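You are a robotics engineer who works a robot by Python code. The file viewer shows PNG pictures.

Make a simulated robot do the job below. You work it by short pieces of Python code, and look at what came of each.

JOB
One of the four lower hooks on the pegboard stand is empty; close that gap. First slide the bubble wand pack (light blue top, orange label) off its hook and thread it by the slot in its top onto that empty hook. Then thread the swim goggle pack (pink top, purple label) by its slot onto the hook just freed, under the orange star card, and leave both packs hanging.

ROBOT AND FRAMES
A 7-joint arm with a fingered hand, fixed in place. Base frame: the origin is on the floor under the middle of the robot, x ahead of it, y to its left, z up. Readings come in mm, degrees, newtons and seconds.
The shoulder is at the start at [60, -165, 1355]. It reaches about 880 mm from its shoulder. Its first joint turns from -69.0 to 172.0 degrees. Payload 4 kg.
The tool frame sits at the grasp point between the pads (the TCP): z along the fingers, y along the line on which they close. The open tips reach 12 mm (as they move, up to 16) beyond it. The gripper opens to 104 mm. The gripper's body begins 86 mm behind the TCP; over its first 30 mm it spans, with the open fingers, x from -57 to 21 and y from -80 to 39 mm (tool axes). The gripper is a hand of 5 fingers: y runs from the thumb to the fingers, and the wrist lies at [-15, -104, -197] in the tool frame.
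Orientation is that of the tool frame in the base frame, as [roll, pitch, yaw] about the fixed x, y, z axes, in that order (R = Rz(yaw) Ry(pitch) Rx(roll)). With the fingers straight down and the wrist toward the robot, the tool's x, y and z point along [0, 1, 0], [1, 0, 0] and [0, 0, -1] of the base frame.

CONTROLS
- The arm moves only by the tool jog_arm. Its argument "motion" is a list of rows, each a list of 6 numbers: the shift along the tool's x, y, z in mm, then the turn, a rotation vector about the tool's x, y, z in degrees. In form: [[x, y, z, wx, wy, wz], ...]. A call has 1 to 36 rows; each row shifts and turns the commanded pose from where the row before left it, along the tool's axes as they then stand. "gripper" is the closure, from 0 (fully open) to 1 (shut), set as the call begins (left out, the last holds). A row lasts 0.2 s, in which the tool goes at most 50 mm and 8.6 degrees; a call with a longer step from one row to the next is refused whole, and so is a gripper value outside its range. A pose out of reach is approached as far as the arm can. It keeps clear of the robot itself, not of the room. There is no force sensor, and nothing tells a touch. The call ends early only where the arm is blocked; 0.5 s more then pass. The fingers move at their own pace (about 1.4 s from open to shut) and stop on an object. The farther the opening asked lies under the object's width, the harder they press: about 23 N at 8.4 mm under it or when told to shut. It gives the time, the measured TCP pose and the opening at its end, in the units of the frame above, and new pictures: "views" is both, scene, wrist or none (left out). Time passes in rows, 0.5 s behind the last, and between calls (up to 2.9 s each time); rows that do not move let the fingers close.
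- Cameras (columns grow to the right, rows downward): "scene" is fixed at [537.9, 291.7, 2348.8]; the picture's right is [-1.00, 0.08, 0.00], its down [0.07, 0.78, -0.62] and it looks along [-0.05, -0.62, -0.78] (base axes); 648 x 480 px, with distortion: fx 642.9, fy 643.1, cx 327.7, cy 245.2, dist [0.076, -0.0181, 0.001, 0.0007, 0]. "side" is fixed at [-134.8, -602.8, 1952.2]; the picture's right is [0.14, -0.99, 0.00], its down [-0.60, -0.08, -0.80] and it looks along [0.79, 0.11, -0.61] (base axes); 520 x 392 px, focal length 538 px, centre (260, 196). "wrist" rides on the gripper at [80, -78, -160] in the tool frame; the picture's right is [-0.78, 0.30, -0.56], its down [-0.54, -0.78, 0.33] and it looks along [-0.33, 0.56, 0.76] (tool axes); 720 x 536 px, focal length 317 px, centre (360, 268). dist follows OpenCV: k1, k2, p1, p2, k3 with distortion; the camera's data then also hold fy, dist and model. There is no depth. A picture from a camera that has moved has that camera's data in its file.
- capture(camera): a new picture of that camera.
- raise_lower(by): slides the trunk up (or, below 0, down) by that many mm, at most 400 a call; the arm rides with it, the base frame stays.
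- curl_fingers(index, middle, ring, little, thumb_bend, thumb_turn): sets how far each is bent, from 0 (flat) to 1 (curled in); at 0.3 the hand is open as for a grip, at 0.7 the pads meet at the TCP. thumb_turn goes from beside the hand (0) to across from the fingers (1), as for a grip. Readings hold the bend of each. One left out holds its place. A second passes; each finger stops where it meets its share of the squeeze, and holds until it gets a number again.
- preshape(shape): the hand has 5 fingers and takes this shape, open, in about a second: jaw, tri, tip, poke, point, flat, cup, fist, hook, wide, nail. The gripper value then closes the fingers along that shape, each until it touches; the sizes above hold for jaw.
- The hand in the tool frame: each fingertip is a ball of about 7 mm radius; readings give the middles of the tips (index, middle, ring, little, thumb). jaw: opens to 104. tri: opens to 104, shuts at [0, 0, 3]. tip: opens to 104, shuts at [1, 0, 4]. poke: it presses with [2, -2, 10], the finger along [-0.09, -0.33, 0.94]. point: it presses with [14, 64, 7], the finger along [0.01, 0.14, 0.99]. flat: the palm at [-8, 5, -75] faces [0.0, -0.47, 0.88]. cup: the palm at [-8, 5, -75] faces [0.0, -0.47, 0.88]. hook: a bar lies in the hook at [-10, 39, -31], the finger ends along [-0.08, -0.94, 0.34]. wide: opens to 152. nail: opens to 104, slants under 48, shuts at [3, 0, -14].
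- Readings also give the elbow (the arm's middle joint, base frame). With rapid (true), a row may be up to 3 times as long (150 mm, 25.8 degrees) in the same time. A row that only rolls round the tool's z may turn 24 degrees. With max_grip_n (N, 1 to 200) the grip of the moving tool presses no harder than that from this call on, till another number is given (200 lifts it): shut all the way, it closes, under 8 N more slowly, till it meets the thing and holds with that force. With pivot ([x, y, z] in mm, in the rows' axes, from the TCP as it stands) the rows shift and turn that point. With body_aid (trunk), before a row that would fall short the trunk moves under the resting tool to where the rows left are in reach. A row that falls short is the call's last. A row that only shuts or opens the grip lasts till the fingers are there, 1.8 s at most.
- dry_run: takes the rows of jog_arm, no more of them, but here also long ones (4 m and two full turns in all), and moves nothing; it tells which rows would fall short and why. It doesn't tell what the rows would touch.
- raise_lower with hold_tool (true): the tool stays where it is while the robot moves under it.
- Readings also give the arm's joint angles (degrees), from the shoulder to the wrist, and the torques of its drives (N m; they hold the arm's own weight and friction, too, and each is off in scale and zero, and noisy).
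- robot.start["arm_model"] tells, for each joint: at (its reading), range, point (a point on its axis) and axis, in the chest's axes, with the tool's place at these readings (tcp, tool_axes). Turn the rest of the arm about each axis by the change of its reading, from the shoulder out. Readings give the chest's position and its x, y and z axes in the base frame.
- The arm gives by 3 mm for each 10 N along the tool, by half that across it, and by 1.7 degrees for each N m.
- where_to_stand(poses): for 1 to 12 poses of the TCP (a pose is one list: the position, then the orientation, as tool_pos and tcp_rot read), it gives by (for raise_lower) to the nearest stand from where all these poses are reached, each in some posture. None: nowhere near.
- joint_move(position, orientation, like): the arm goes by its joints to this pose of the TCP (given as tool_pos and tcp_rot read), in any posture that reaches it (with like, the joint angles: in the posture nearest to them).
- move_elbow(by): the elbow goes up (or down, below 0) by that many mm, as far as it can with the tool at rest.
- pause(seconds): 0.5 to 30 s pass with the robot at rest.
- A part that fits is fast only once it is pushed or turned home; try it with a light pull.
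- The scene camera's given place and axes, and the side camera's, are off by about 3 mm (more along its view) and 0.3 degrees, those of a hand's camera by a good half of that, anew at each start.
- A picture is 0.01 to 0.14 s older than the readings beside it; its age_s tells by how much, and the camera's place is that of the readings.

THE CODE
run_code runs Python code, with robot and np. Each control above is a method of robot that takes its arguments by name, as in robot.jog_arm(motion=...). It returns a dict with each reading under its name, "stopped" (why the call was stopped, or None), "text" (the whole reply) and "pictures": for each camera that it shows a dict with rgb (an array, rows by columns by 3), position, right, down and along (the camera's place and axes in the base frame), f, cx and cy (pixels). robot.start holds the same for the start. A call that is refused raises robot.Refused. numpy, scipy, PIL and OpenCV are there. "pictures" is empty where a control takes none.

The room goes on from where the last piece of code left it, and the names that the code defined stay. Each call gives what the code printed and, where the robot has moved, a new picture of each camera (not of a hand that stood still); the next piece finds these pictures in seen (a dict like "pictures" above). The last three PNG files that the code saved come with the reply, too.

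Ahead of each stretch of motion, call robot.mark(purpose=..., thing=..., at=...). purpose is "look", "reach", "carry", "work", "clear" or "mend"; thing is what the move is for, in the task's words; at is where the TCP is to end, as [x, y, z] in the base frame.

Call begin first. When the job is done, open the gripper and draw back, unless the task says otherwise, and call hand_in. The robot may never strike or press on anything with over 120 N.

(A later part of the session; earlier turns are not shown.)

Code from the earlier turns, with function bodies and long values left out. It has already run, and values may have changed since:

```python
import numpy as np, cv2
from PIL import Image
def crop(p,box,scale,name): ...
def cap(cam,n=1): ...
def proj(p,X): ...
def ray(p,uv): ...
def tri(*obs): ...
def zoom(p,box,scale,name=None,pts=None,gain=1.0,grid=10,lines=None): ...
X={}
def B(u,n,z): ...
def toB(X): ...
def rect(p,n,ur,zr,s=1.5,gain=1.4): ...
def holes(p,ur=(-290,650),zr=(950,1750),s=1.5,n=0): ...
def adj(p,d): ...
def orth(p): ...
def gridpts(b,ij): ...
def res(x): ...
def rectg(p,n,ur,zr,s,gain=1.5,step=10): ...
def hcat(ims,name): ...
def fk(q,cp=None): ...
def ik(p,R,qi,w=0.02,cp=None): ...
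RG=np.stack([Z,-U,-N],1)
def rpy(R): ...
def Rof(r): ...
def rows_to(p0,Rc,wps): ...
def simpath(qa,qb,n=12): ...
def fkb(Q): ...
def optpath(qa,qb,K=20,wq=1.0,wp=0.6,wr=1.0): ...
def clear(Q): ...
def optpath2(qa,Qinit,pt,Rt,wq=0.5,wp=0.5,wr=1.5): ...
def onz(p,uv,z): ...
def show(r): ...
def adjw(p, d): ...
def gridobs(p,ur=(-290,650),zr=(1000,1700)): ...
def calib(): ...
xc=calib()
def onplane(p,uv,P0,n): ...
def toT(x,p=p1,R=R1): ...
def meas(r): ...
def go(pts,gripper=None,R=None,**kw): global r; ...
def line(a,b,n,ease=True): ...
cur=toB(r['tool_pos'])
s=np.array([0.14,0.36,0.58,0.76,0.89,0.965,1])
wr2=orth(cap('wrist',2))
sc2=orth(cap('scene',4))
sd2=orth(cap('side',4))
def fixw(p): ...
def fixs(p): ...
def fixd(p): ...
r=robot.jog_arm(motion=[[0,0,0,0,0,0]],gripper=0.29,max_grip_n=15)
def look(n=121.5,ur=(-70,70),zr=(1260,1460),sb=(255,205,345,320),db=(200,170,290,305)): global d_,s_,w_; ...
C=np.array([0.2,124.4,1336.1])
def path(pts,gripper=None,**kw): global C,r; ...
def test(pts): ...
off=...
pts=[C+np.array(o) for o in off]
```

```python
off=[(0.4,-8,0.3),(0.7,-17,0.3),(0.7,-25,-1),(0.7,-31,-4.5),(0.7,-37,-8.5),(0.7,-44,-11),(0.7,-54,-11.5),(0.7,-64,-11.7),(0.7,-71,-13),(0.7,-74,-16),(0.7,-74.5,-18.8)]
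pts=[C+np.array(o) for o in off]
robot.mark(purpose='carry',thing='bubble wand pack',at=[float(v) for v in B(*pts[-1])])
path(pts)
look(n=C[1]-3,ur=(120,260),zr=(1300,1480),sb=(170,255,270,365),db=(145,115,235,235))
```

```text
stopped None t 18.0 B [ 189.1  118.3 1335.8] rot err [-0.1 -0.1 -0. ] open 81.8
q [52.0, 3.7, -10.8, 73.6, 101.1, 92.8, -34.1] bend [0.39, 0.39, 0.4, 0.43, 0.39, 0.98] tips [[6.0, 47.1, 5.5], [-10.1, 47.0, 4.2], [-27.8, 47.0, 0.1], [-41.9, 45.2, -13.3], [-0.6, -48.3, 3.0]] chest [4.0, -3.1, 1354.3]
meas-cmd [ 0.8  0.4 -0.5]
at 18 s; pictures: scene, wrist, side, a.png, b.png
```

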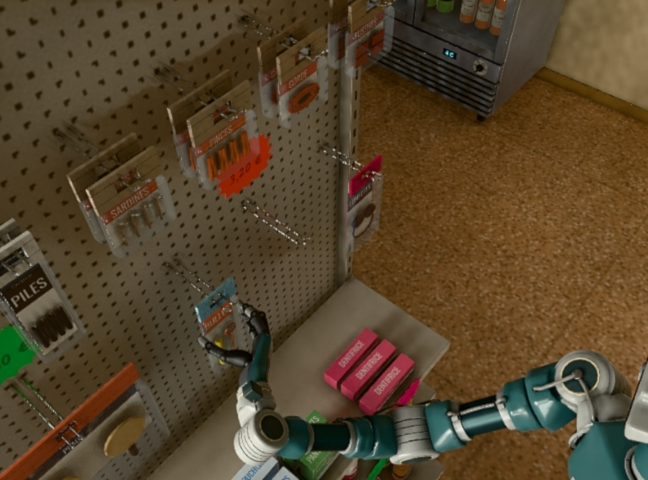

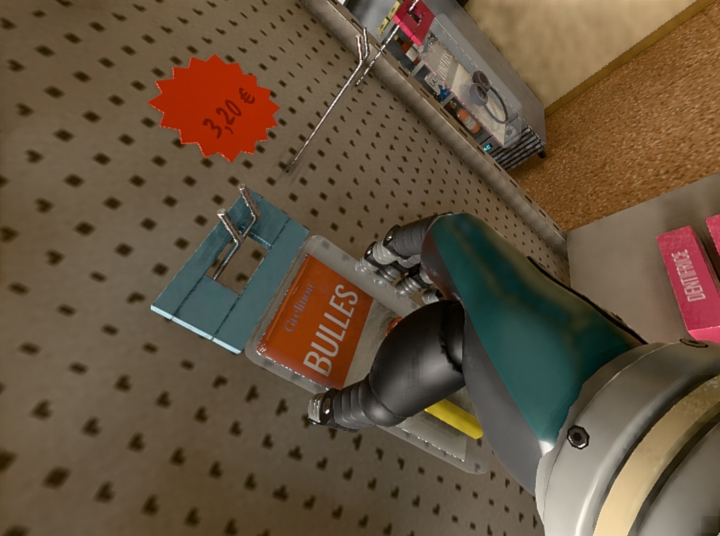

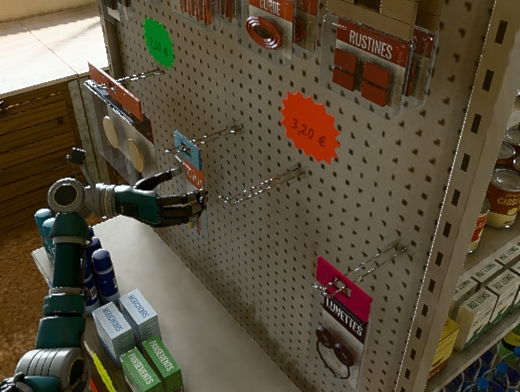

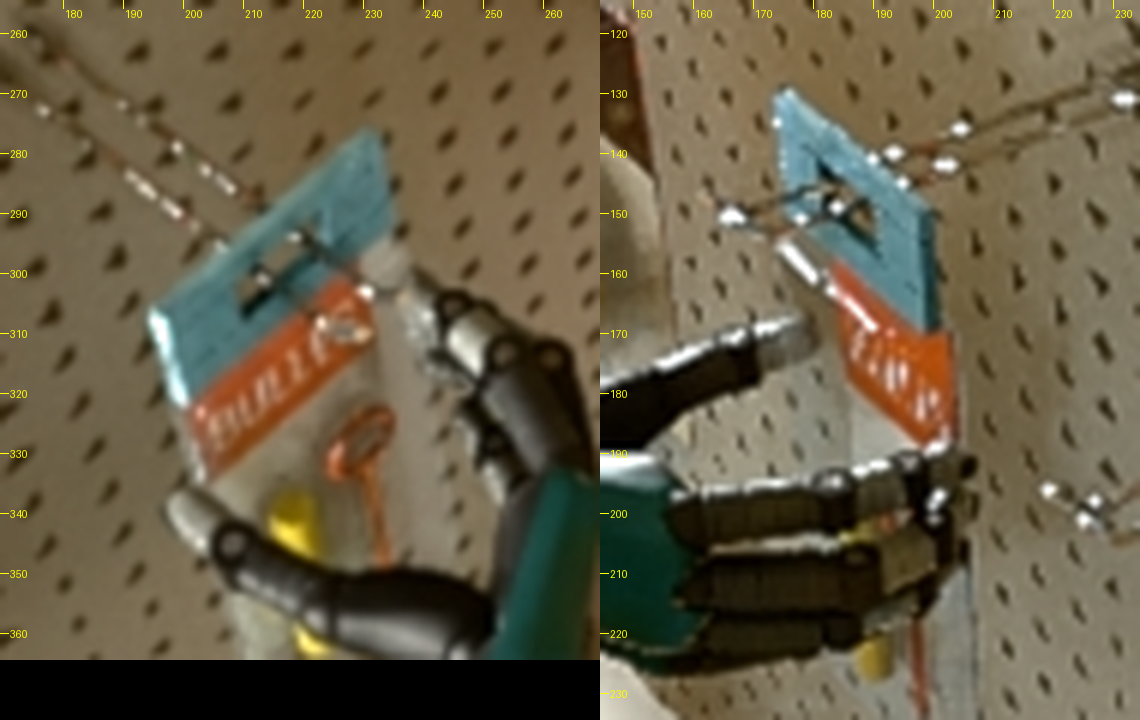

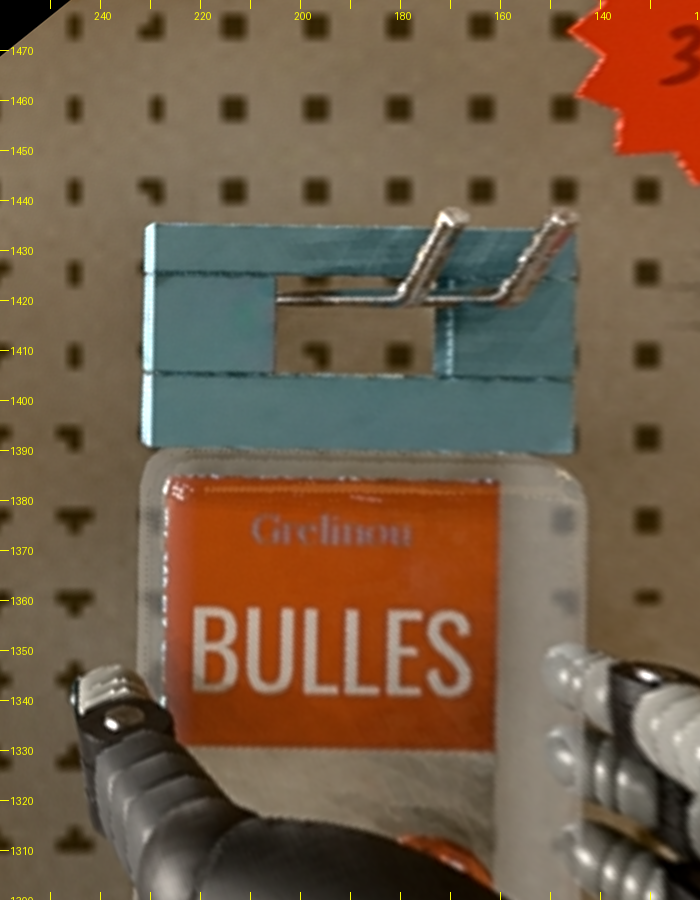

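```python
robot.mark(purpose='carry',thing='bubble wand pack',at=[float(v) for v in B(*(C+[0,0,-2.4]))])
path([C+np.array([0,0,-2.4])])
robot.mark(purpose='clear',thing='bubble wand pack',at=[float(v) for v in B(*C)])
r=robot.preshape(shape='wide');show(r)
look(n=C[1]-3,ur=(120,260),zr=(1300,1480),sb=(170,255,270,365),db=(145,115,235,235))
```

```text
stopped None t 18.4 B [ 189.   118.5 1334.9] rot err [-0.1  0.  -0. ] open 81.8
q [51.9, 3.7, -10.8, 73.4, 101.1, 92.6, -33.7] bend [0.39, 0.39, 0.4, 0.43, 0.39, 0.98] tips [[6.0, 47.1, 5.5], [-10.1, 47.0, 4.2], [-26.8, 47.7, -0.2], [-41.9, 45.2, -13.3], [0.5, -48.1, 3.3]] chest [3.8, -3.0, 1354.3]
meas-cmd [0.7 0.6 1. ]
stopped None t 19.3 B [ 189.   118.6 1333.5] rot err [-0.  -0.1 -0.1] open 146.1
q [51.8, 3.7, -10.8, 73.4, 101.1, 92.7, -33.7] bend [0.15, 0.19, 0.15, 0.06, 0.0, 1.0] tips [[5.7, 81.0, -13.8], [-11.2, 78.8, -10.3], [-27.0, 81.0, -15.0], [-45.2, 73.4, -32.0], [1.3, -81.3, -12.0]] chest [3.8, -3.1, 1354.3]
at 20 s; pictures: scene, wrist, side, a.png, b.png
```

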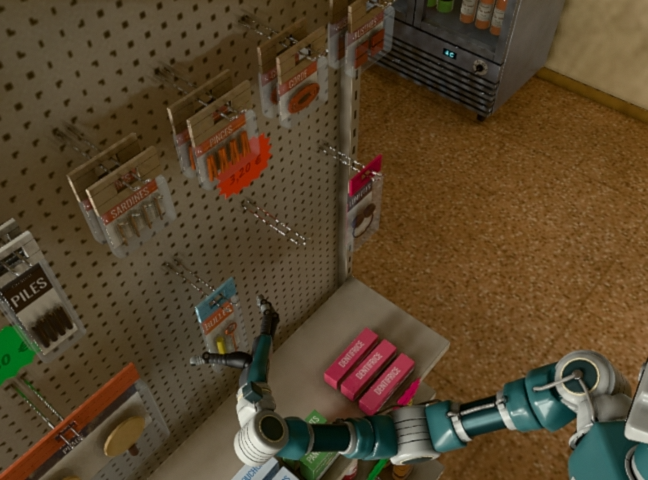

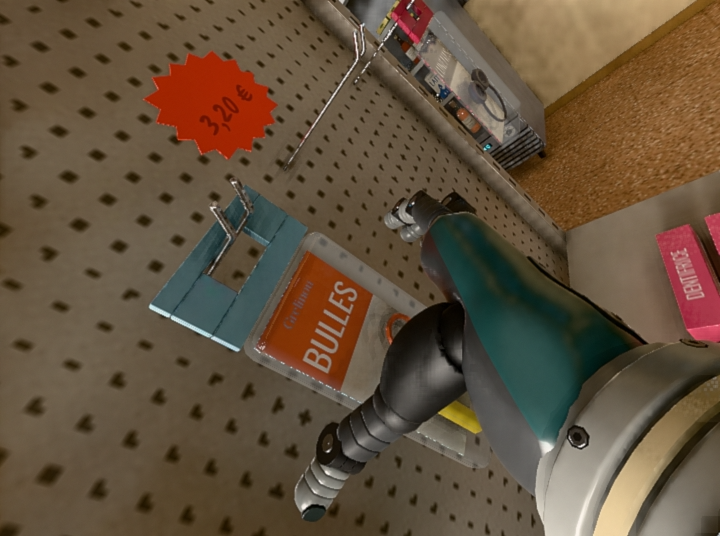

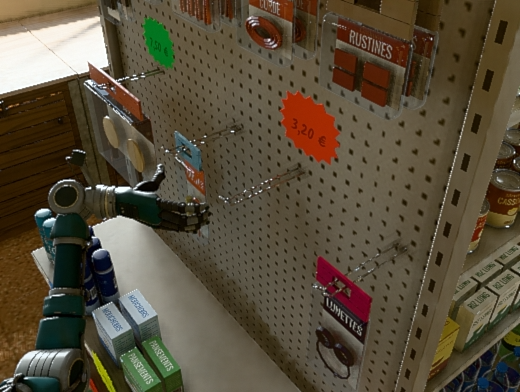

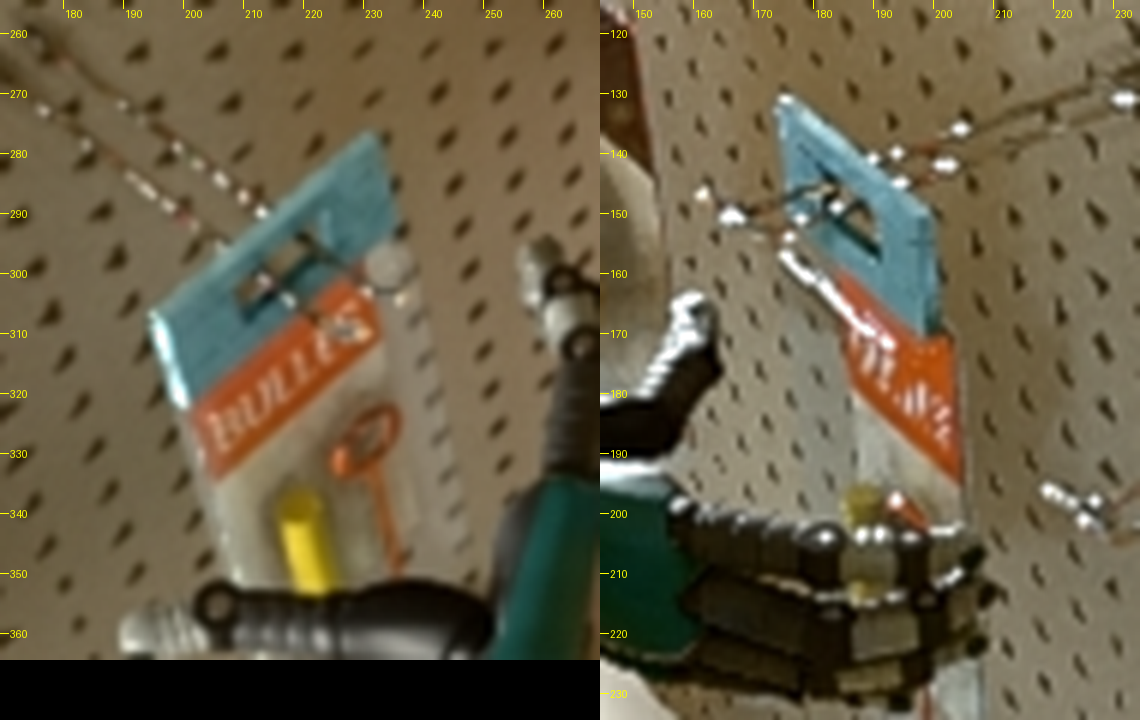

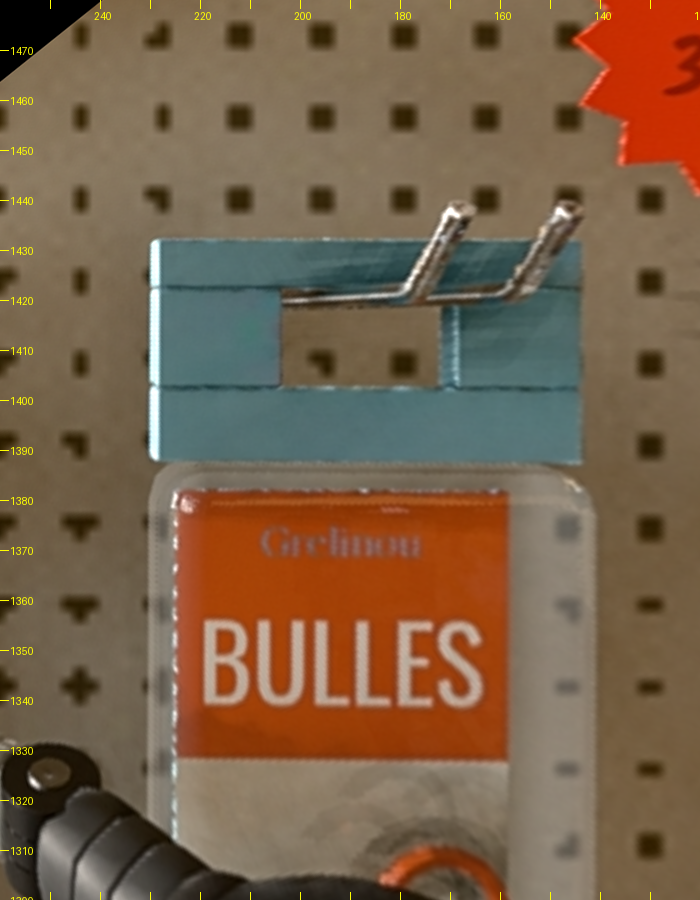

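```python
pts=[(188,128,1333.9),(185,148,1333.5),(174,170,1333),(150,187,1332.5),(113,197,1332),(69,201,1331),(23,203,1330),(-23,203,1329),(-69,203,1328.5),(-114,202,1328),(-156,200,1327),(-190,196,1326.5),(-214,190,1326),(-226,184,1326),(-229.7,179,1326)]
pts=[np.array(q,float) for q in pts]
test(pts+[np.array([-229.7,125,1326.]),np.array([-229.7,205,1347.]),np.array([-100,212,1352.]),np.array([0,195,1357.]),np.array([0,118,1336.])])
robot.mark(purpose='reach',thing='swim goggle pack',at=[float(v) for v in B(-229.7,125,1326)])
path(pts,gripper=0.15)
look(n=121.5,ur=(-300,-160),zr=(1250,1450),sb=(330,140,430,270),db=(270,240,380,380))
```

```text
every row is in reach
fingertips at the last pose, as now bent (base frame): [[479.0, -532.0, 1342.0], [479.0, -533.0, 1325.0], [477.0, -530.0, 1308.0], [468.0, -512.0, 1291.0], [596.0, -413.0, 1336.0]]
stopped None t 23.3 B [-227.8  179.5 1327.1] rot err [-0.  0. -0.] open 129.9
q [2.3, 27.2, 38.8, 131.1, 142.4, 78.6, -57.0] bend [0.23, 0.23, 0.22, 0.15, 0.0, 1.0] tips [[5.7, 71.1, -4.5], [-11.3, 70.8, -4.0], [-27.4, 71.7, -6.8], [-43.1, 68.3, -28.4], [-0.2, -72.0, -6.0]] chest [1.8, -4.5, 1354.8]
meas-cmd [1.9 0.5 1.1]
at 23 s; pictures: scene, wrist, side, a.png, b.png
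```

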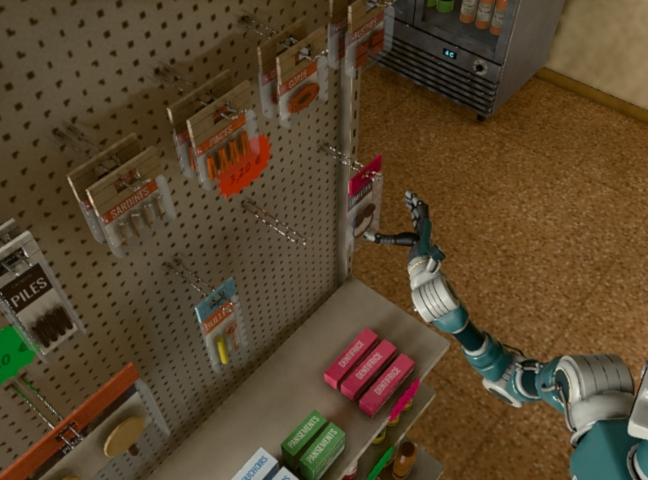

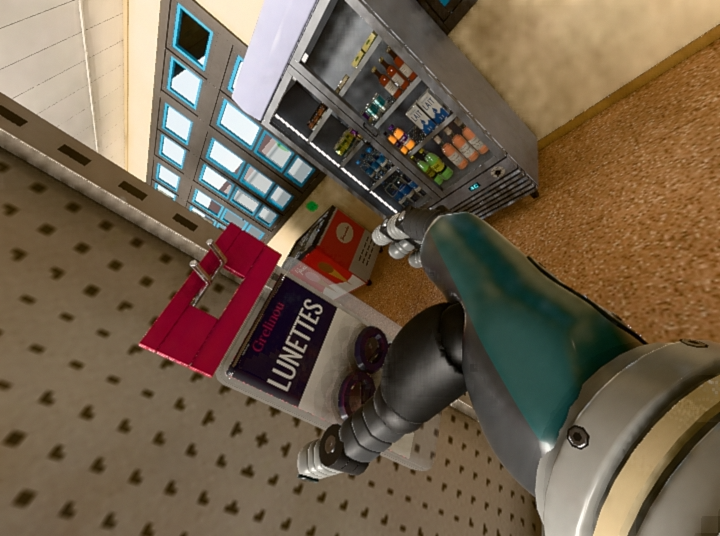

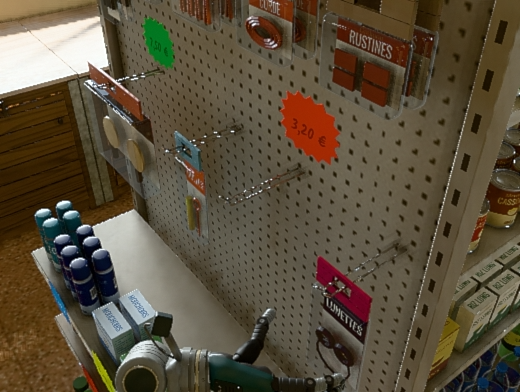

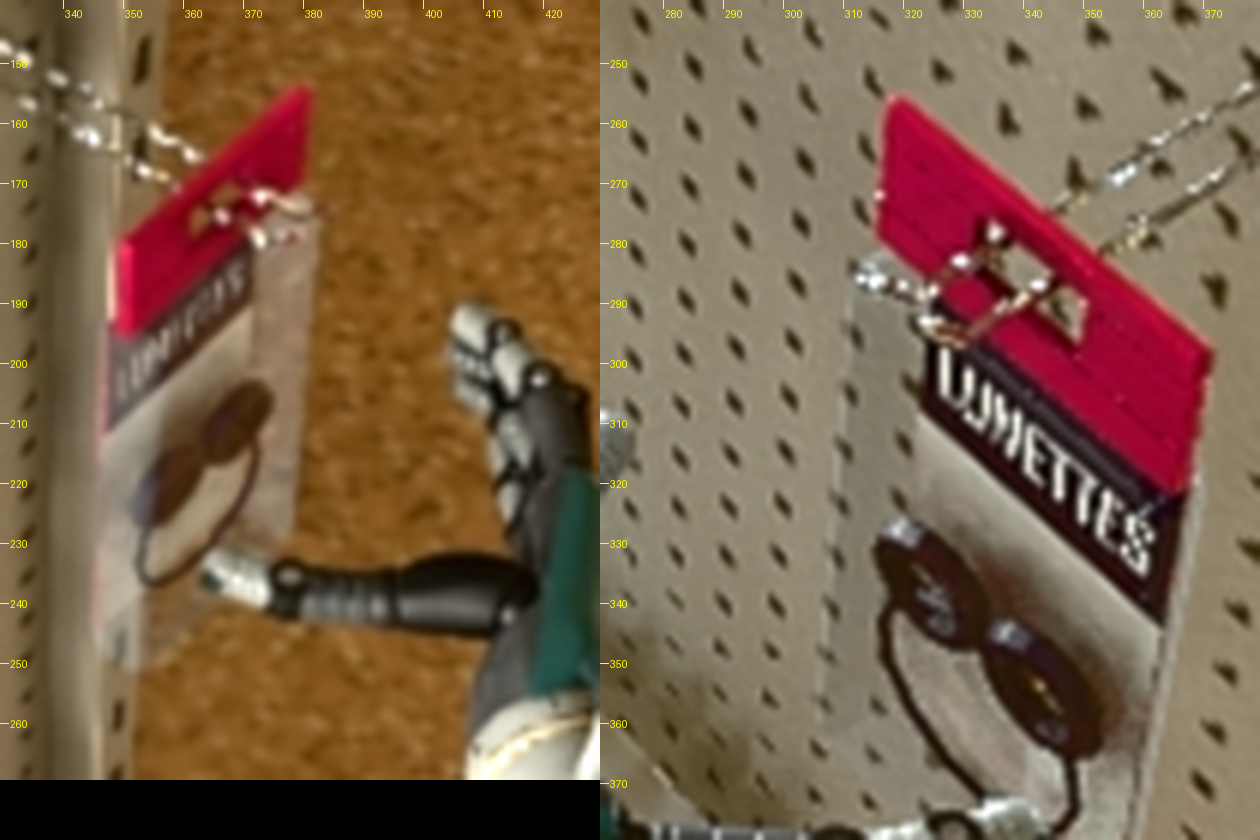

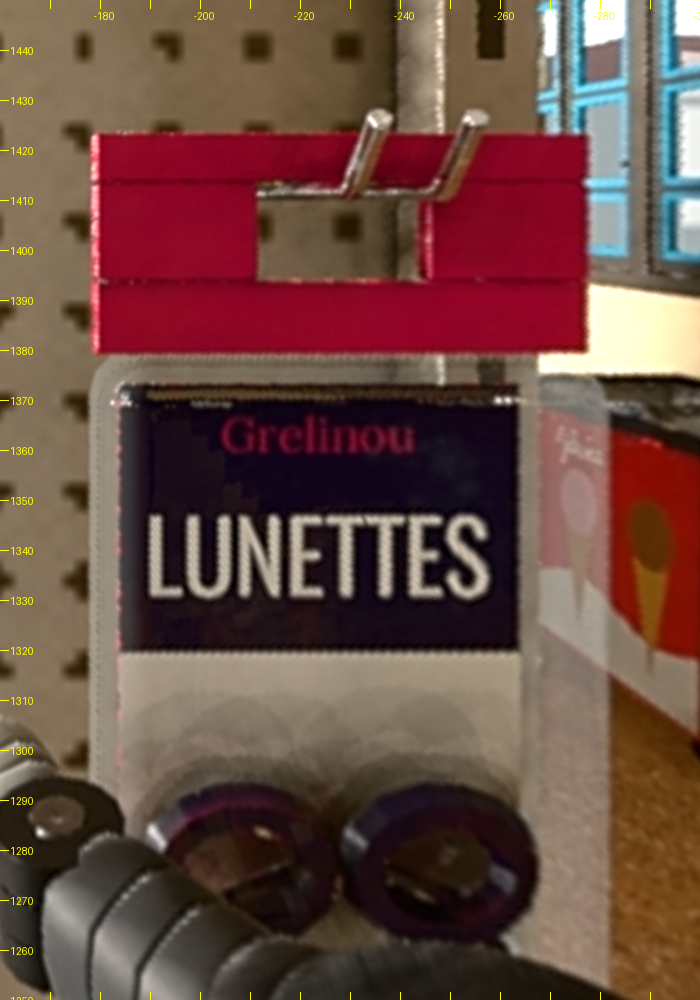

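```python
tg=np.array([-230.2,124.2,1325.5])
path([C+(tg-C)*t for t in (0.2,0.5,0.75,0.92,1)])
look(n=121.5,ur=(-300,-160),zr=(1250,1450),sb=(330,140,430,270),db=(270,240,380,380))
```

```text
stopped None t 24.6 B [-229.1  123.6 1326.7] rot err [-0.1 -0.1 -0. ] open 129.9
q [7.7, 31.0, 36.5, 119.9, 141.9, 74.5, -53.9] bend [0.23, 0.23, 0.22, 0.15, 0.0, 1.0] tips [[5.7, 71.1, -4.5], [-11.3, 70.8, -4.0], [-27.4, 71.7, -6.8], [-43.1, 68.3, -28.4], [-0.2, -72.0, -6.0]] chest [2.1, -4.7, 1354.8]
meas-cmd [ 1.1 -0.6  1.2]
at 25 s; pictures: scene, wrist, side, a.png, b.png
```

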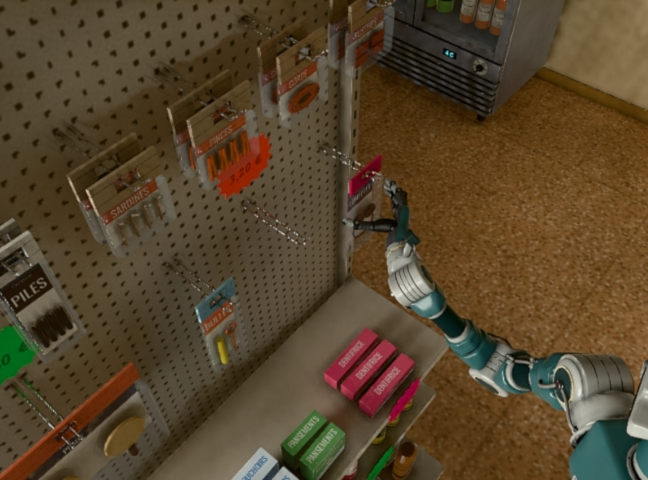

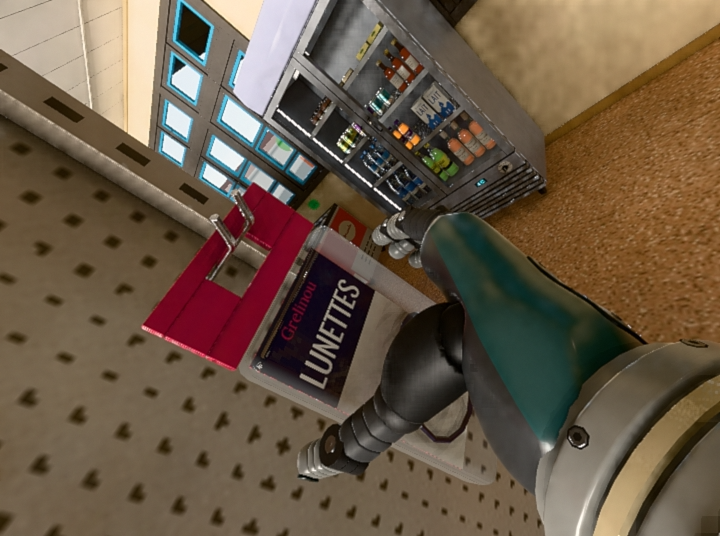

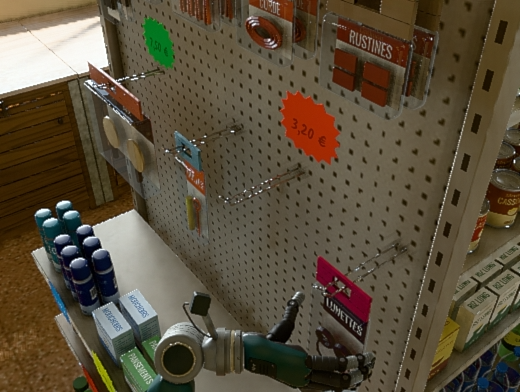

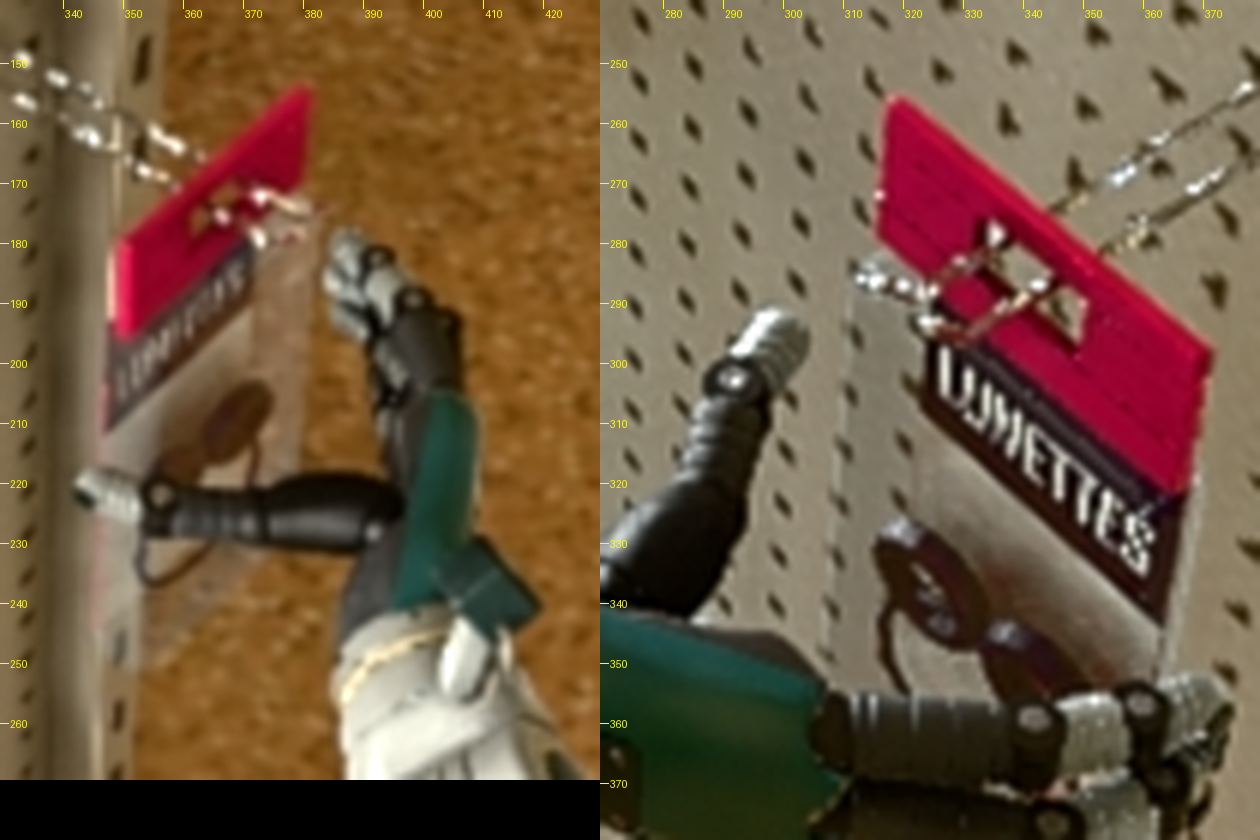

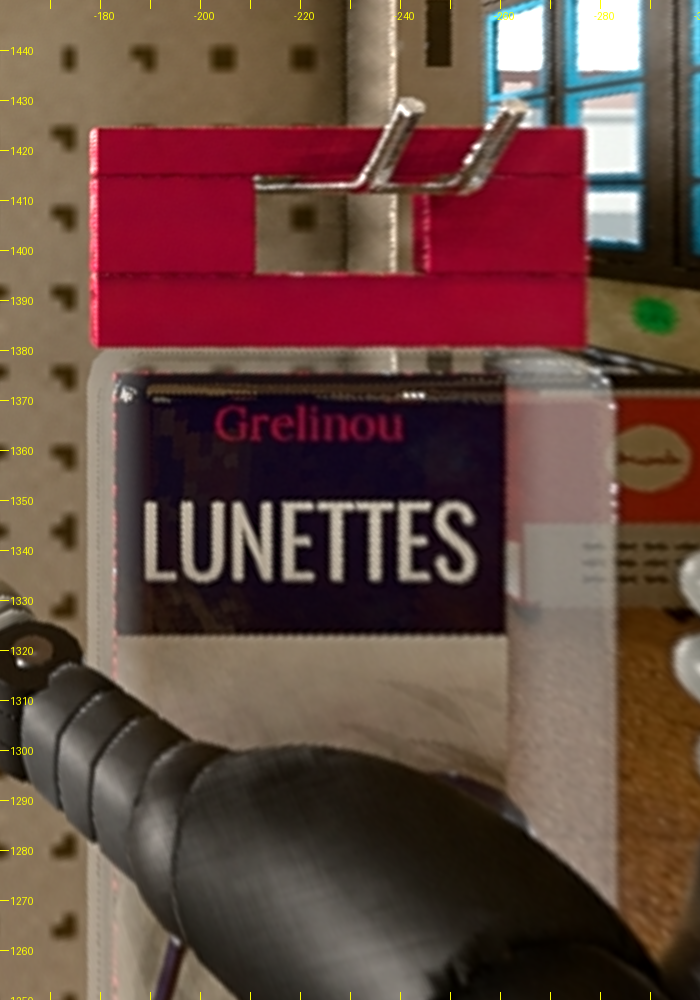

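```python
r=robot.jog_arm(motion=[[0,0,0,0,0,0]],gripper=0.43,max_grip_n=15);show(r)
look(n=121.5,ur=(-300,-160),zr=(1250,1450),sb=(330,140,430,270),db=(270,240,380,380))
```

```text
stopped None t 26.1 B [-229.   124.3 1326.1] rot err [-0.1  0.  -0. ] open 96.8
q [7.7, 31.0, 36.5, 119.9, 141.9, 74.5, -53.9] bend [0.3, 0.33, 0.34, 0.36, 0.34, 0.97] tips [[5.7, 57.5, 3.6], [-10.8, 54.8, 4.7], [-28.2, 55.4, 0.7], [-43.2, 51.0, -16.7], [0.6, -57.2, 1.2]] chest [1.7, -4.5, 1354.8]
at 26 s; pictures: scene, wrist, side, a.png, b.png
```

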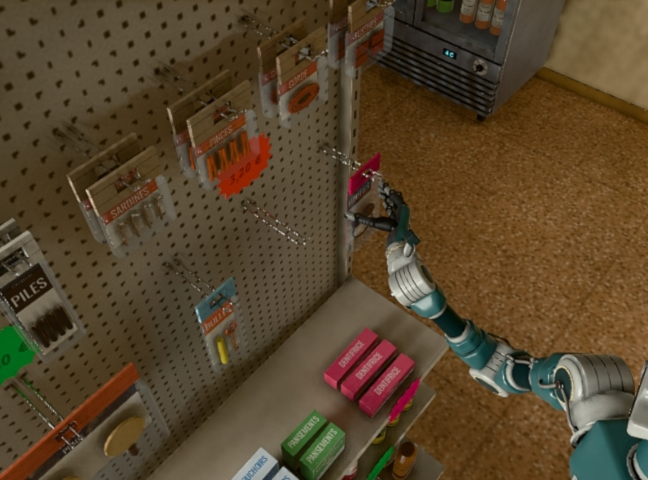

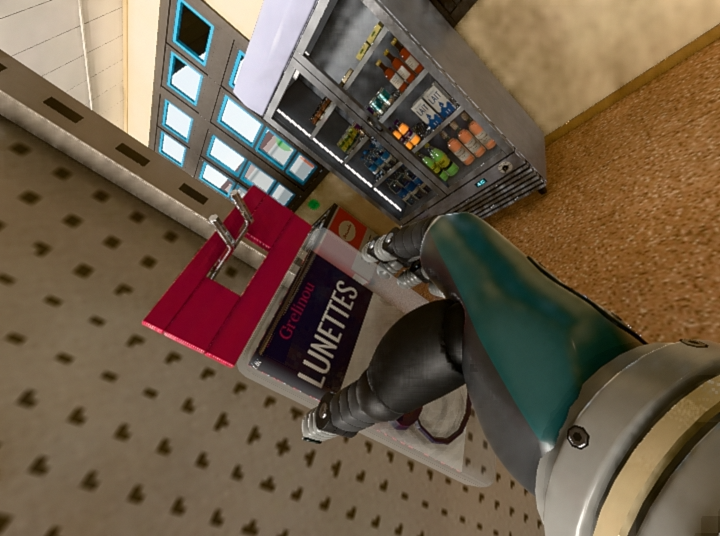

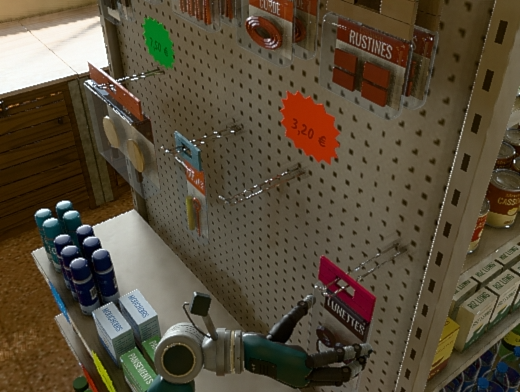

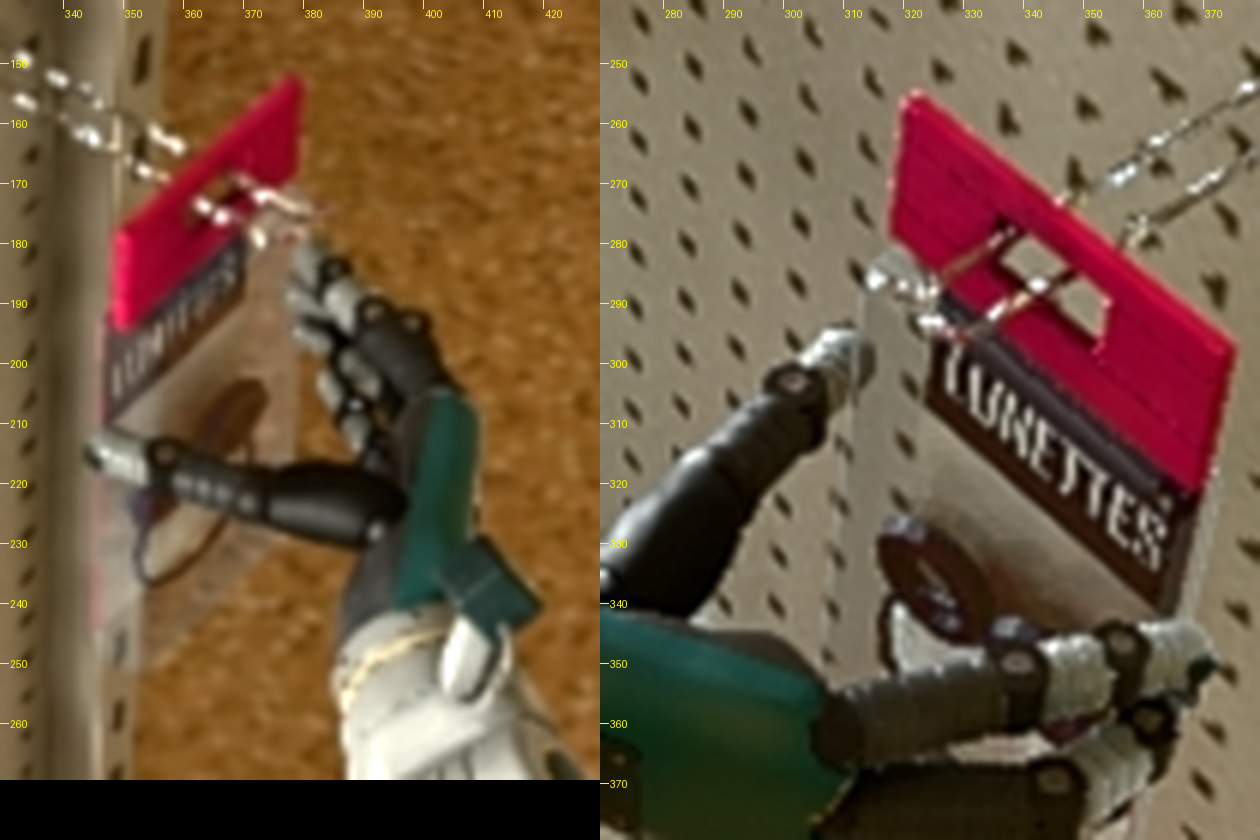

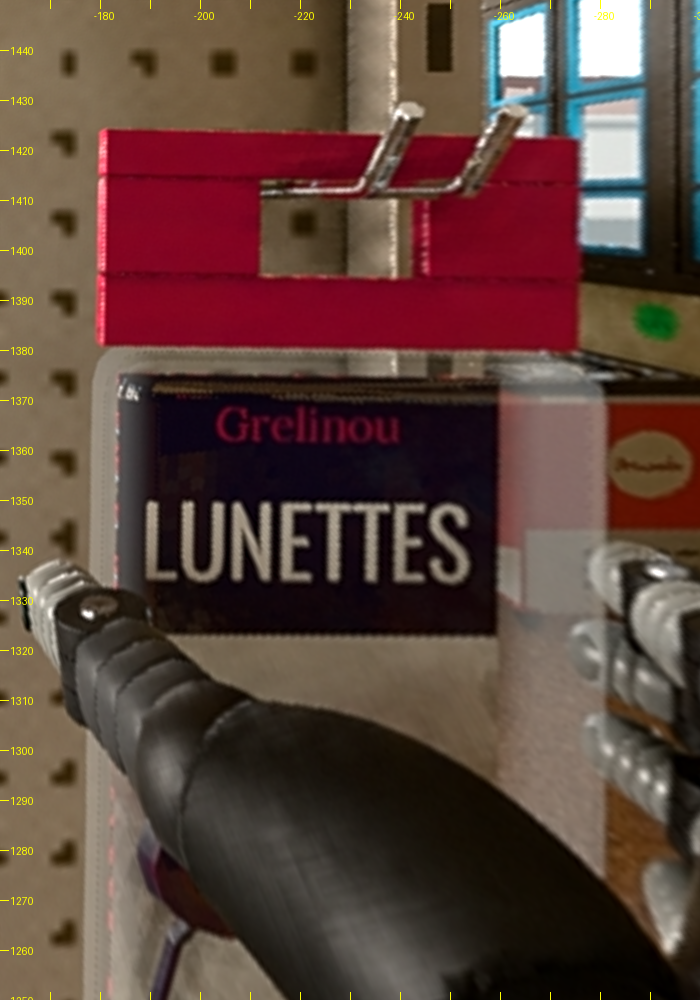

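```python
for nm,a,b in(('TL',(350,178.7),(320.5,255.7)),('TR',(380,153),(374,298.3))):
    x,e=tri((s_,a),(d_,b));print(nm,toB(x),e,'was',toB(X['Gp_'+nm]))
wG=w_;CG=C.copy()
robot.mark(purpose='work',thing='swim goggle pack',at=[float(v) for v in B(*(C+[1,24,8]))])
path([C+np.array(o) for o in((0.3,0.5,4),(0.8,5,7.5),(1,13,8),(1,20,8),(1,24,8))])
look(n=C[1]-6,ur=(-300,-160),zr=(1250,1450),sb=(330,140,430,270),db=(270,240,380,380))
a=wG['f32'].mean(2);b=w_['f32'].mean(2)
Image.fromarray(np.clip(np.stack([a,b,b],-1)*1.5,0,255).astype(np.uint8)).crop((120,160,520,500)).resize((1200,1020),Image.LANCZOS).save('c.png')
```

```text
TL [-182.3  115.9 1424.6] [0.37877649124728546, 0.37877649124729246] was [-180.3  119.2 1424. ]
TR [-282.2  114.4 1423.1] [0.7268151133885274, 0.7268151133885162] was [-280.2  121.  1424.3]
stopped None t 27.5 B [-229.8  147.1 1333.7] rot err [-0.1 -0.1 -0. ] open 95.3
q [6.2, 30.0, 37.6, 125.0, 142.7, 77.1, -56.5] bend [0.3, 0.34, 0.34, 0.36, 0.34, 0.97] tips [[5.6, 56.9, 3.3], [-10.9, 53.7, 4.4], [-26.6, 54.2, 1.0], [-43.2, 51.0, -16.7], [-0.2, -58.5, 1.8]] chest [1.9, -4.6, 1354.8]
meas-cmd [-0.6 -1.1  0.2]
at 28 s; pictures: scene, wrist, side, a.png, b.png, c.png
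```

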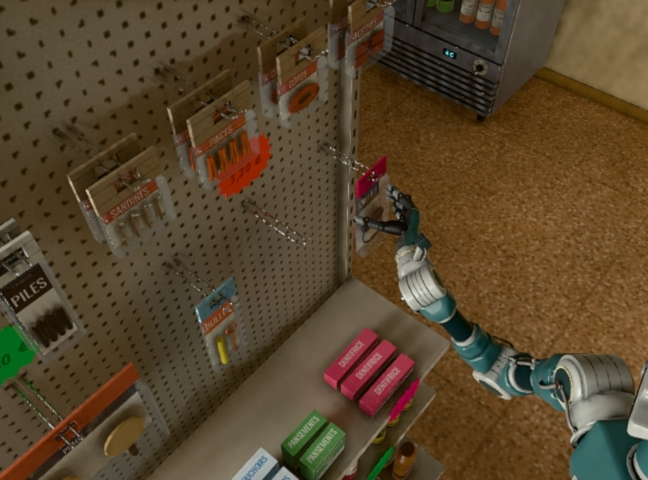

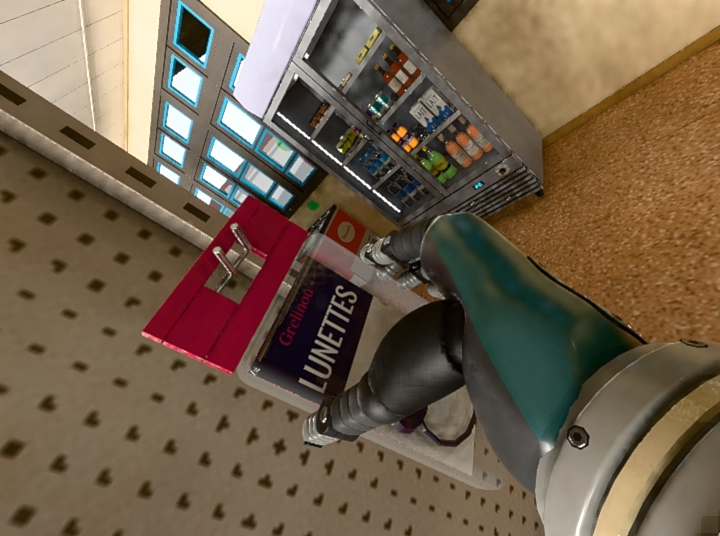

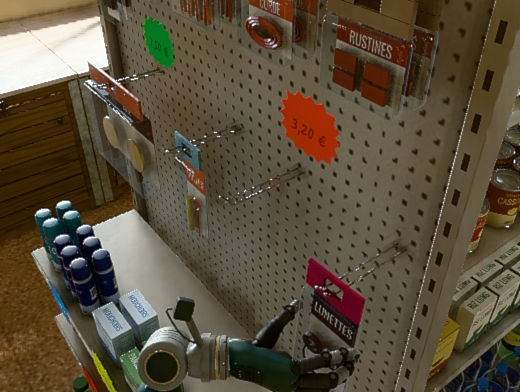

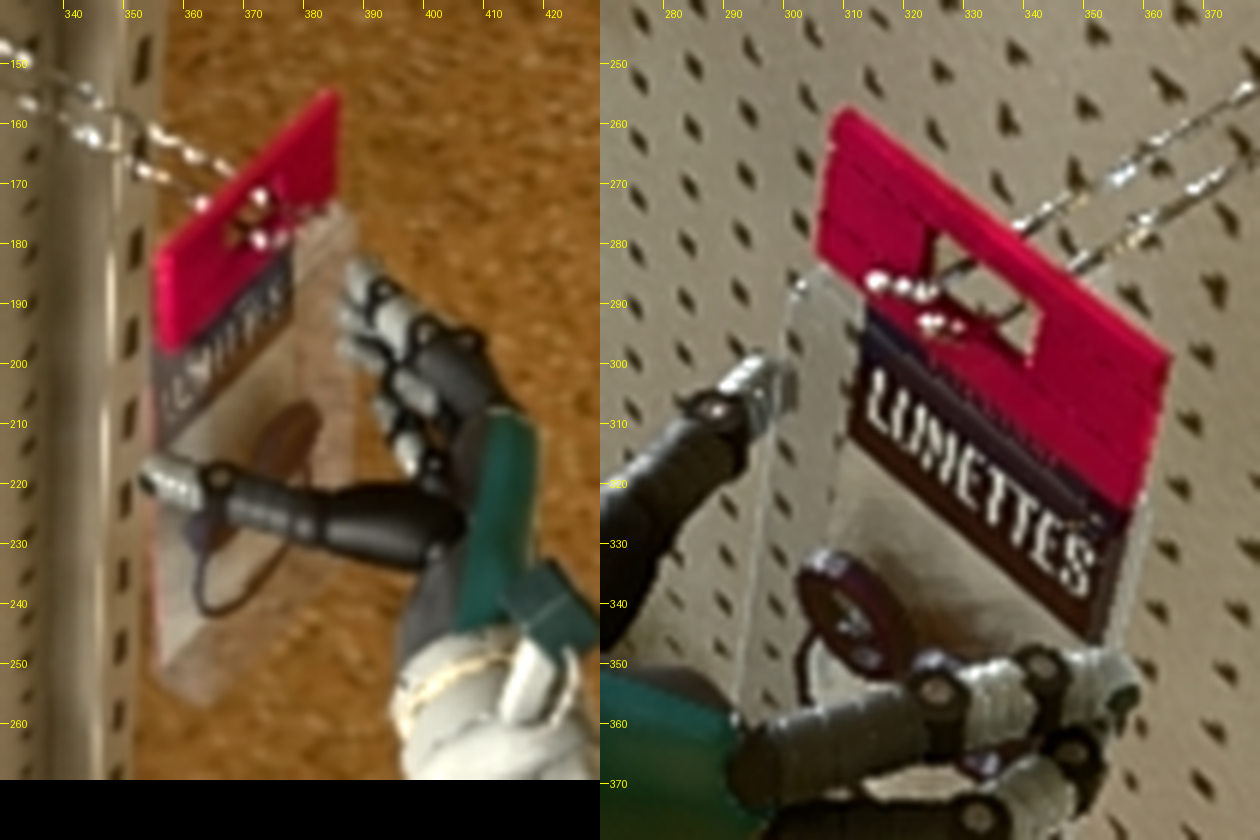

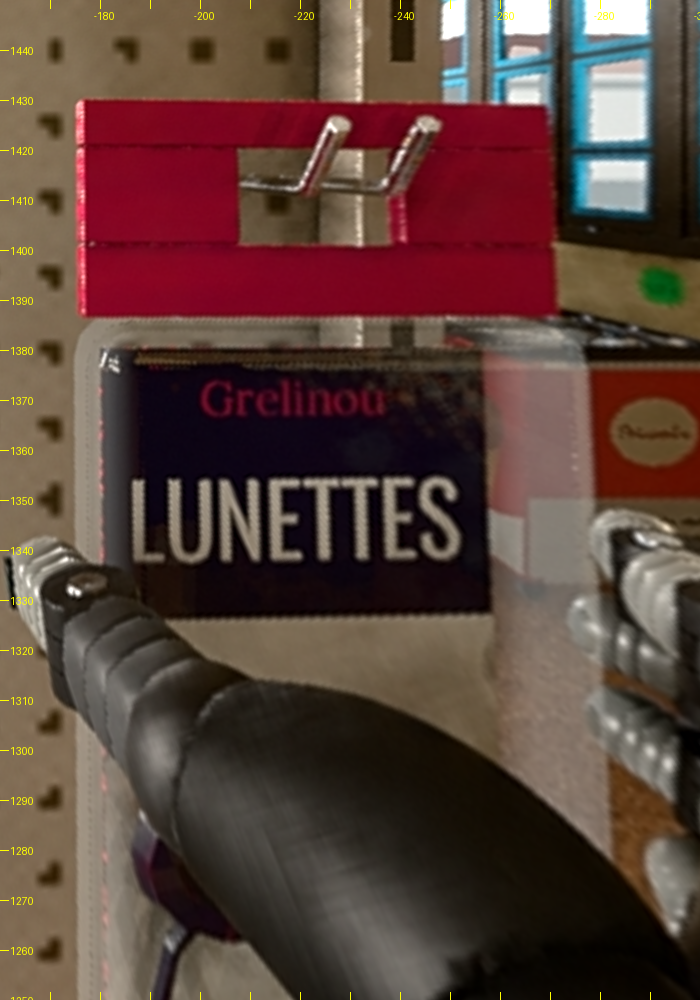

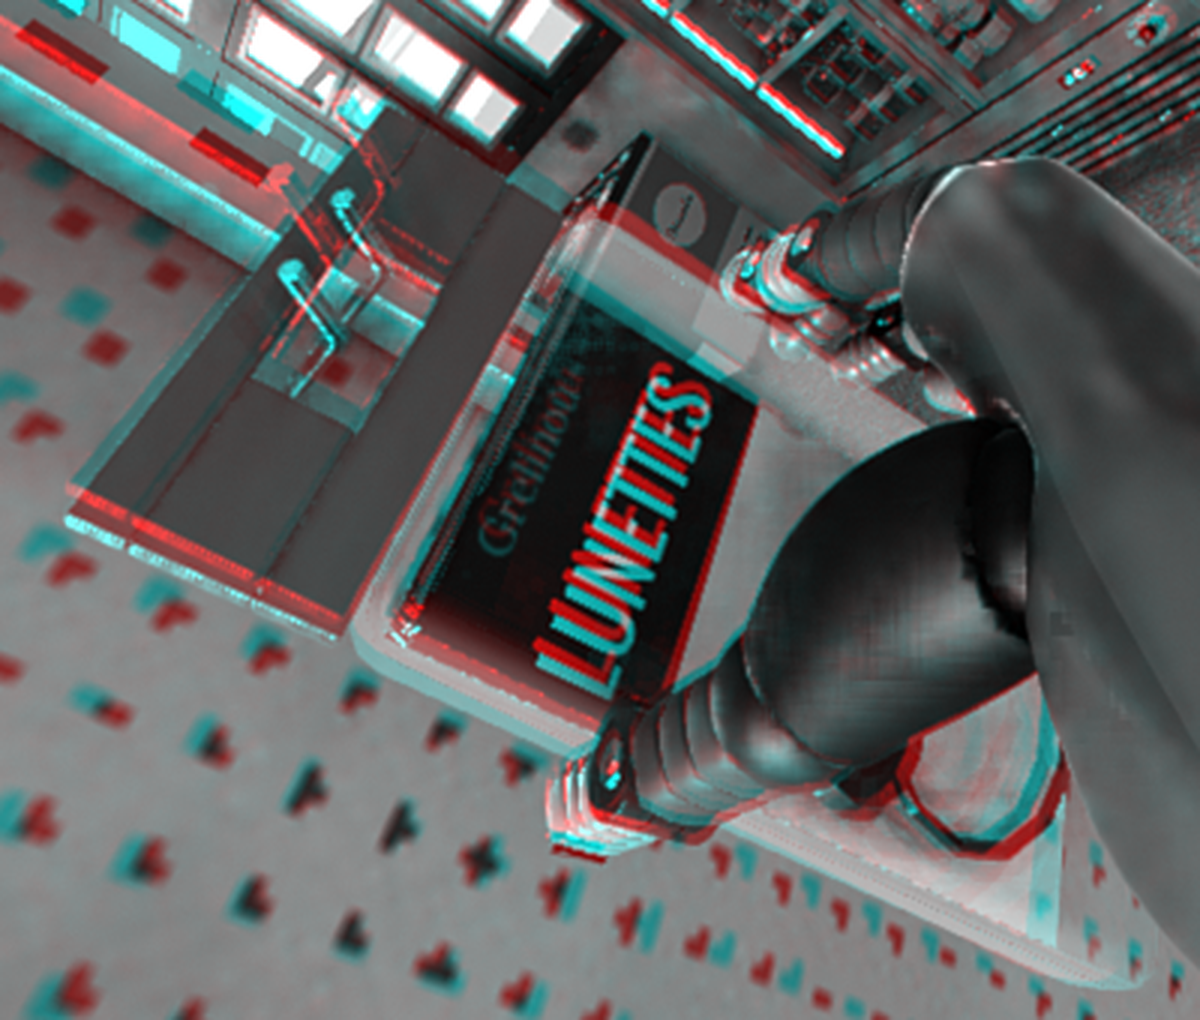

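```python
wH,sH,dH=w_,s_,d_
zoom(wH,(130,180,390,420),5,'a.png',gain=1.5,grid=10)
zoom(wH,(340,210,520,500),4,'b.png',gain=1.3,grid=10)
zoom(wG,(130,180,390,420),5,'c.png',gain=1.5,grid=10)
```

```text
at 28 s; pictures: a.png, b.png, c.png
```

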